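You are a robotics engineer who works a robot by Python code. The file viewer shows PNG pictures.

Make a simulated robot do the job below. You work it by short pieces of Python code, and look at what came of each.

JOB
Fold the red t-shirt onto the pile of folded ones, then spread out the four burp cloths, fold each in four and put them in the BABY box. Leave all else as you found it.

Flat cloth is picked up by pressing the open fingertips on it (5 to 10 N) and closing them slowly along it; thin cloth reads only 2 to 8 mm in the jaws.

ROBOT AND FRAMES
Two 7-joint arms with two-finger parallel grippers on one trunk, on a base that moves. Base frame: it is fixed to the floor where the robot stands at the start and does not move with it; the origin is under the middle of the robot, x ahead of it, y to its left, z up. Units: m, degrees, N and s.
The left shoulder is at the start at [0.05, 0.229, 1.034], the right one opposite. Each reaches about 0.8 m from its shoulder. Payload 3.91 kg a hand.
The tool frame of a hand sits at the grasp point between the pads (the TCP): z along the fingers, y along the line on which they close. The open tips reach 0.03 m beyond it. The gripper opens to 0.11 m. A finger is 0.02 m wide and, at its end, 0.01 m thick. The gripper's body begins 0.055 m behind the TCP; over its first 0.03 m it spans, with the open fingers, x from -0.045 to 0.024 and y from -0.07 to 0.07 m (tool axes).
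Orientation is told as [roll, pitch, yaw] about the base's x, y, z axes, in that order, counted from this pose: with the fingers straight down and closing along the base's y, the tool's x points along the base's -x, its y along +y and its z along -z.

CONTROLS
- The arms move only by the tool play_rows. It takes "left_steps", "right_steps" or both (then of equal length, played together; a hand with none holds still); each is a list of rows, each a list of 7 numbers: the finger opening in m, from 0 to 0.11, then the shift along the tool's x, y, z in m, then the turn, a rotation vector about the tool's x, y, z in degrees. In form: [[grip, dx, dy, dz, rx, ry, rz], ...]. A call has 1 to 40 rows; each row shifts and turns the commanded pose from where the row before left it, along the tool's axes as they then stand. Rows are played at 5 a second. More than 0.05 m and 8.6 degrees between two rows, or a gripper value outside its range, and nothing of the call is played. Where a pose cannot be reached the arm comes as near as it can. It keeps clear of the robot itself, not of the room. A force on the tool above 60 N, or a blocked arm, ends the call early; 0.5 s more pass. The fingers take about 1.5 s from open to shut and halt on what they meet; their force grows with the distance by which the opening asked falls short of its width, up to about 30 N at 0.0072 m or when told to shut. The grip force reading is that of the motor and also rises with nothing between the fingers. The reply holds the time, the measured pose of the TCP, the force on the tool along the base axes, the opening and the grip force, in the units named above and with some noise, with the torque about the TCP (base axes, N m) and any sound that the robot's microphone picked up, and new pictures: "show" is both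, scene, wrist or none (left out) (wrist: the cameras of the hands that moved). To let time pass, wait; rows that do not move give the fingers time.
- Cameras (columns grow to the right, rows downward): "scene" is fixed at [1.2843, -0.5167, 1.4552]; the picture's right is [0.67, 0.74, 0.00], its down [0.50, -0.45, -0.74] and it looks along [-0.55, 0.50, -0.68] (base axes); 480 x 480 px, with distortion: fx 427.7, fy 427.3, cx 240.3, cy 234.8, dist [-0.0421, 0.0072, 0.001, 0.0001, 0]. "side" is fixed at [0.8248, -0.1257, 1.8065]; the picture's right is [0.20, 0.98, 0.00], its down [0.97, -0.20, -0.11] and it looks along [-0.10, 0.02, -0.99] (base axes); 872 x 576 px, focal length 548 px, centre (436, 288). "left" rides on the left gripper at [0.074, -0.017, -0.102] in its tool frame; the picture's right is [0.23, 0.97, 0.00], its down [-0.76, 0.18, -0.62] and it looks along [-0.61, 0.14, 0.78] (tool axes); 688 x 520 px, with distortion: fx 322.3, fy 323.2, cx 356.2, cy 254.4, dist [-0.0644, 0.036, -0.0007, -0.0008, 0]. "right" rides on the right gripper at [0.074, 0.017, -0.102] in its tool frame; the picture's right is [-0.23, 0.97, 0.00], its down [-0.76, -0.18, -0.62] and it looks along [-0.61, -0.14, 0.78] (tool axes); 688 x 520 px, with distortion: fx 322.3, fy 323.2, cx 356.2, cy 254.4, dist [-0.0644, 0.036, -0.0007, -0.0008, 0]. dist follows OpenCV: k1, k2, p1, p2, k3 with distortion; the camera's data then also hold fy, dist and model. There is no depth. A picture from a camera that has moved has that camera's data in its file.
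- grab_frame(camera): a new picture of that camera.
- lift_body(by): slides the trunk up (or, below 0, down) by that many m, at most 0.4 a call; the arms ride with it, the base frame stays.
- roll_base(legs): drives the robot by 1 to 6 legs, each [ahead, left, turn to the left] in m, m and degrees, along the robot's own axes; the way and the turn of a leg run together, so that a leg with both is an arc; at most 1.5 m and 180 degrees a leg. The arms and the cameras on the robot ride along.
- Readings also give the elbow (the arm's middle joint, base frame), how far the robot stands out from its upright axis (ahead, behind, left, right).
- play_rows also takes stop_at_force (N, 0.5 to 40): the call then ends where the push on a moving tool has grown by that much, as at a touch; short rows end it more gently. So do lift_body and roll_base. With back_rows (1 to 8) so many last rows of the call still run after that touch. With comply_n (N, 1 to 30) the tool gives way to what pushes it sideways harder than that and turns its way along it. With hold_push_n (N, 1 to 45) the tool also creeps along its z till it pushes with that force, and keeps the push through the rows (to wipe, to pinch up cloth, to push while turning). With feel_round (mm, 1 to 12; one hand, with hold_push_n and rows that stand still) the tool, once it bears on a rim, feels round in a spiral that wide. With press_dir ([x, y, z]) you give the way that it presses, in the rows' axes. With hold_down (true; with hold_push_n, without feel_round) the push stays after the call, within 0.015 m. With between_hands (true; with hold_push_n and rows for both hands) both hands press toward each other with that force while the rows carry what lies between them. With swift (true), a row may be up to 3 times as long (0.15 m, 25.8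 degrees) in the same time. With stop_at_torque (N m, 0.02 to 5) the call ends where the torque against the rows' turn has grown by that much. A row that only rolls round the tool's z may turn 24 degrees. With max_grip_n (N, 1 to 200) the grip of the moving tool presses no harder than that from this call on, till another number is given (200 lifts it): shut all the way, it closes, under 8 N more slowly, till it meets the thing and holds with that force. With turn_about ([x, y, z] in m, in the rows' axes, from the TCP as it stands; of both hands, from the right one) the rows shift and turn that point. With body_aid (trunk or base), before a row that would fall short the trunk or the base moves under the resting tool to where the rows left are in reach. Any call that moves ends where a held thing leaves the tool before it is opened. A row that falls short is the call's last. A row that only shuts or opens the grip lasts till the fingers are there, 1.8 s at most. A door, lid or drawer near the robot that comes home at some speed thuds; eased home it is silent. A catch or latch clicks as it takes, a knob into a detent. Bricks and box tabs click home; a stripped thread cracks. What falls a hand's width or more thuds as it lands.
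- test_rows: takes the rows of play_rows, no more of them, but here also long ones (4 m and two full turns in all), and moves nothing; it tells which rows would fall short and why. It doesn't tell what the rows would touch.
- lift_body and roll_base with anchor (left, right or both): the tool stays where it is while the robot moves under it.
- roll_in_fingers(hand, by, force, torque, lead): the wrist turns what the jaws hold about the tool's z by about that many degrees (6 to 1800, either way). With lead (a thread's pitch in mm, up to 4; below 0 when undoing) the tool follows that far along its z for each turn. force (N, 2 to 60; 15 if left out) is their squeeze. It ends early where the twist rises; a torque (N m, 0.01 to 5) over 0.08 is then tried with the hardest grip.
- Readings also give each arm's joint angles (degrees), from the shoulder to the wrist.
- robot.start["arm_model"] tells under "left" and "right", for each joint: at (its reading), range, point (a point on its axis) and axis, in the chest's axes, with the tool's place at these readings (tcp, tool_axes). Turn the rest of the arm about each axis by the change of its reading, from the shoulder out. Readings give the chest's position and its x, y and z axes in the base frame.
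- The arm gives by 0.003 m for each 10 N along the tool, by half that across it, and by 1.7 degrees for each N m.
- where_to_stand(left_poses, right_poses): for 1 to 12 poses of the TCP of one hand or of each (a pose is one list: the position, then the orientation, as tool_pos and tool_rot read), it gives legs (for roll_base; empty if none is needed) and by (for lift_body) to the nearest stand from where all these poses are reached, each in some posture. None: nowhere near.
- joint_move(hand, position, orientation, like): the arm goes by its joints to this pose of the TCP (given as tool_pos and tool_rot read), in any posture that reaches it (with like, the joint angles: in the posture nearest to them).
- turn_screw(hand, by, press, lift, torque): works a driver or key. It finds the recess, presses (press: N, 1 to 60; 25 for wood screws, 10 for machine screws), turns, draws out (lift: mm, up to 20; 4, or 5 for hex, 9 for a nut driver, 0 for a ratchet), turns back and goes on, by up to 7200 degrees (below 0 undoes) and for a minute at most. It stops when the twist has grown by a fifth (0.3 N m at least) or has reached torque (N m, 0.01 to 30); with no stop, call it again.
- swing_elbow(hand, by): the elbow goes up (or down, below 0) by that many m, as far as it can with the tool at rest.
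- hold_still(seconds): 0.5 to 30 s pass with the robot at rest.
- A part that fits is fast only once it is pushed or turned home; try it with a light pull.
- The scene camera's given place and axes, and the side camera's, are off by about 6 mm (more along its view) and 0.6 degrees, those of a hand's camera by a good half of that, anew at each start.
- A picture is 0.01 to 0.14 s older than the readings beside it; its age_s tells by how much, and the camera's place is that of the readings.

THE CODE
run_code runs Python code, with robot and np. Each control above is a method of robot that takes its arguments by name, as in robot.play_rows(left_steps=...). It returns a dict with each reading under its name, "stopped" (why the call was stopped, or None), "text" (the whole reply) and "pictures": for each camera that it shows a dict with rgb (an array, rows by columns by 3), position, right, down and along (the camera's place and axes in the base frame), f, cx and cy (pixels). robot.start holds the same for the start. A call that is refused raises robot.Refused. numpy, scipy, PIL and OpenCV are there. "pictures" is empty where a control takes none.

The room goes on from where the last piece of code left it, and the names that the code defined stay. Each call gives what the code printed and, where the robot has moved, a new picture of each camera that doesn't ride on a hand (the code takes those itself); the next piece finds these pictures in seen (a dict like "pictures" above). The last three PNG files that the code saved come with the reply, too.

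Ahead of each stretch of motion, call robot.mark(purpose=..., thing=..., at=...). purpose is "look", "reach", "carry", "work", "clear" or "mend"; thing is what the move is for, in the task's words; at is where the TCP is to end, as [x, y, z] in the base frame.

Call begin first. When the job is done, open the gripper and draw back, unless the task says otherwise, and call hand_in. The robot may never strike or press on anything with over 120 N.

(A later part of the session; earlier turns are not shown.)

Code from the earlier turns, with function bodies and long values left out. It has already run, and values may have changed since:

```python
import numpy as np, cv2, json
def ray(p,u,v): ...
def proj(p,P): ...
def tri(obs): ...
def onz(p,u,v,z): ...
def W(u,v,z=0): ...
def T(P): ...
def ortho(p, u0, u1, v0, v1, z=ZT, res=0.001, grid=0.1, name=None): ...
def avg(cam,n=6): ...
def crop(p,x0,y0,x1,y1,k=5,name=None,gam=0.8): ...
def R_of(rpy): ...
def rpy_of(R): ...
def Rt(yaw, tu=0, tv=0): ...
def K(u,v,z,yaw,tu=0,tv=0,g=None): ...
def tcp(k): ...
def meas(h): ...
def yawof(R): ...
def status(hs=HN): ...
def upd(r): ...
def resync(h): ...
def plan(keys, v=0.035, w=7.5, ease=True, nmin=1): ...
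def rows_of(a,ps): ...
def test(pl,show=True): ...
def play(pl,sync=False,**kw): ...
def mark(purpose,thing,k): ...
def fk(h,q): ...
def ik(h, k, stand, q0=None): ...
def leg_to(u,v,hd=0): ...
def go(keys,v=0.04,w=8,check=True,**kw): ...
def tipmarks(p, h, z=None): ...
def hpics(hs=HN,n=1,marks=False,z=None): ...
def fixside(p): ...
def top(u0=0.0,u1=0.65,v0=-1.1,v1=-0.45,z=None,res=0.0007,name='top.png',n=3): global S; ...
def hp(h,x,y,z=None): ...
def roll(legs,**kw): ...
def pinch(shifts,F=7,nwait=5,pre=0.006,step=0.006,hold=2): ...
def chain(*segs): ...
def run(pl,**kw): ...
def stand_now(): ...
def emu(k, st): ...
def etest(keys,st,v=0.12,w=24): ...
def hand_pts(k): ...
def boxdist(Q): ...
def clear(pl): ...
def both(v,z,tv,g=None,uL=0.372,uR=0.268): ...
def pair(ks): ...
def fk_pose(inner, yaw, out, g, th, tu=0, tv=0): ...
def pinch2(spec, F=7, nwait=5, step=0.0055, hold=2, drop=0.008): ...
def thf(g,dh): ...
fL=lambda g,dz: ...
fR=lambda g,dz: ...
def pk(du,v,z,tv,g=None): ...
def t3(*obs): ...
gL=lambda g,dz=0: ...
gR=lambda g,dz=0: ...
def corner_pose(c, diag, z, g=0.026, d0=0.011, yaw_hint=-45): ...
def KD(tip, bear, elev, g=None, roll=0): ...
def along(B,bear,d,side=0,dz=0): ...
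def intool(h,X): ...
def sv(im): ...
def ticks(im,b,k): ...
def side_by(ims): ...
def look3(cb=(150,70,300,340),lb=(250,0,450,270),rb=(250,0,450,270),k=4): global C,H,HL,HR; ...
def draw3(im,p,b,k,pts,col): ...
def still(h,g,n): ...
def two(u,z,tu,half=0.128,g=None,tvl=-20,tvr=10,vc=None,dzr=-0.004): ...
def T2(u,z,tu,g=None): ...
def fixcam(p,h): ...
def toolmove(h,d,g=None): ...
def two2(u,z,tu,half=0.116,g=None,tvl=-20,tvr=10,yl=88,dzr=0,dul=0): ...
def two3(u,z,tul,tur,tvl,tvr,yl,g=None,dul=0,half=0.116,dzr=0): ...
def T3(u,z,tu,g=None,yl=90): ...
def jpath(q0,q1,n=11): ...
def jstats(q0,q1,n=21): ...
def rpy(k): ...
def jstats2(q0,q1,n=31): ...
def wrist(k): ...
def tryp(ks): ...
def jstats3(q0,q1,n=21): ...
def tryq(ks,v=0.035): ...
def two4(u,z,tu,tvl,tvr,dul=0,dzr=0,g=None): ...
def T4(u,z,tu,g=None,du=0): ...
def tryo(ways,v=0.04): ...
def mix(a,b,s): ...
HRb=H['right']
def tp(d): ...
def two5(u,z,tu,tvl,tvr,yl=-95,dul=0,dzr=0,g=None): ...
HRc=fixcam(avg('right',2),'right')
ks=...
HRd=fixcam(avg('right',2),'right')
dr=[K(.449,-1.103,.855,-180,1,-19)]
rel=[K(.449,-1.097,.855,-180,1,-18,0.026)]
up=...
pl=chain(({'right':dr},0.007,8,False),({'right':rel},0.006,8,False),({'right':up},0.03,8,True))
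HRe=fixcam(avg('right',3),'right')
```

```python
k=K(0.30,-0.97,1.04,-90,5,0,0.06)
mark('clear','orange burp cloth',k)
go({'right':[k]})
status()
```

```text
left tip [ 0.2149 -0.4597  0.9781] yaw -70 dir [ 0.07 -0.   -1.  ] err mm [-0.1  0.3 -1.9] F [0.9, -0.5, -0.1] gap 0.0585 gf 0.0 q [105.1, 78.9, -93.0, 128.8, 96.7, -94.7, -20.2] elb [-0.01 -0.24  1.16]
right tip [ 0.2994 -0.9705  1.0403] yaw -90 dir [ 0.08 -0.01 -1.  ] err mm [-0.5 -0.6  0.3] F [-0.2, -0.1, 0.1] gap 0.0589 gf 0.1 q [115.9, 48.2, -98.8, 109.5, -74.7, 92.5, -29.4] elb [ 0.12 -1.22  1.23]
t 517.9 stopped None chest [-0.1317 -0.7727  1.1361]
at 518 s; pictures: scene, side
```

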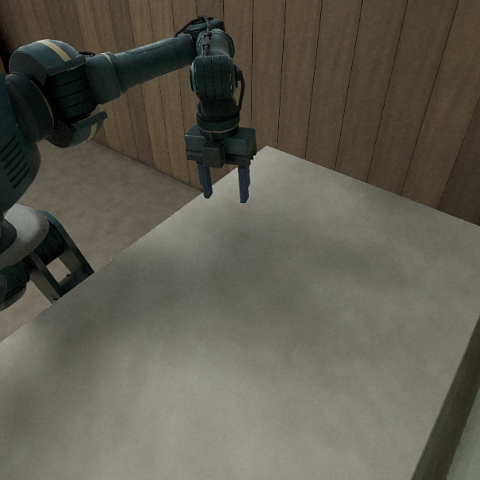

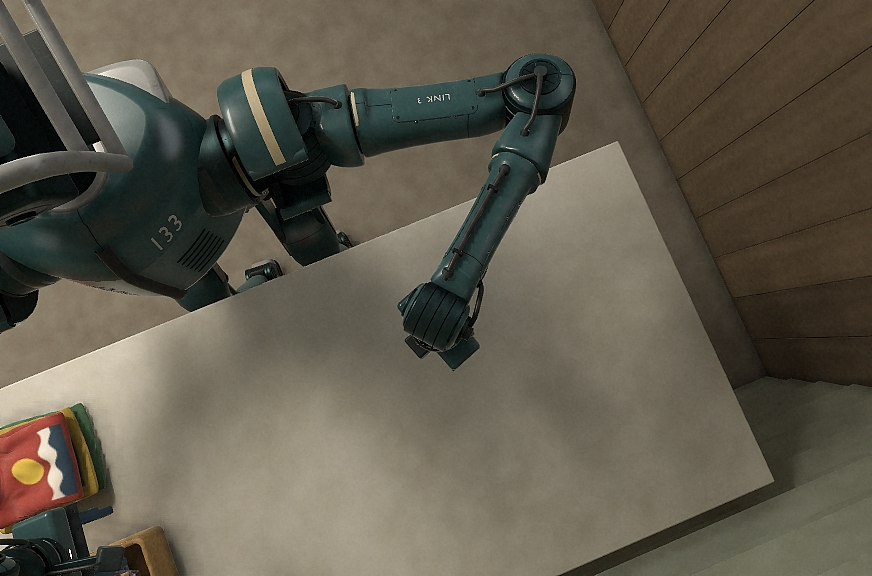

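```python
from PIL import Image
r=robot.grab_frame(camera='right')
Image.fromarray(np.asarray(r['pictures']['right']['rgb']).astype(np.uint8)).save('final_right.png')
r=robot.grab_frame(camera='left')
Image.fromarray(np.asarray(r['pictures']['left']['rgb']).astype(np.uint8)).save('final_left.png')
```

```text
at 518 s; pictures: final_right.png, final_left.png
```

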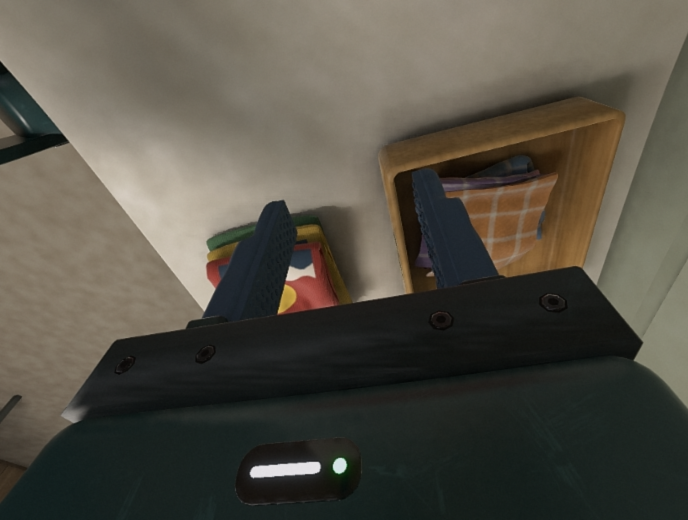

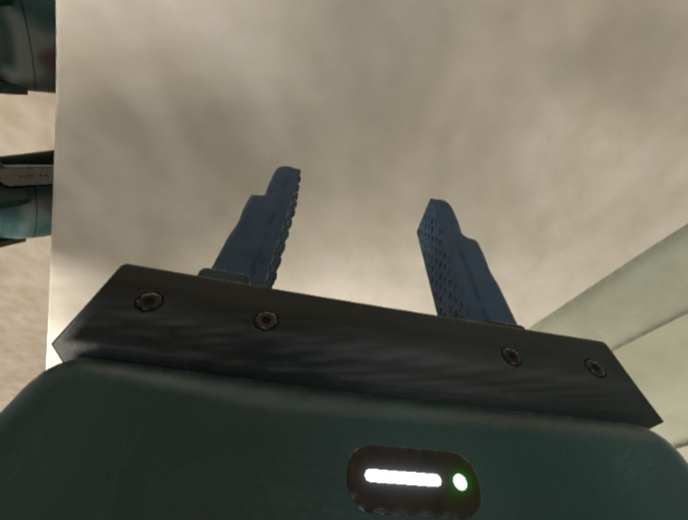

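Request:
hand_in()

```text
Handed in.
```

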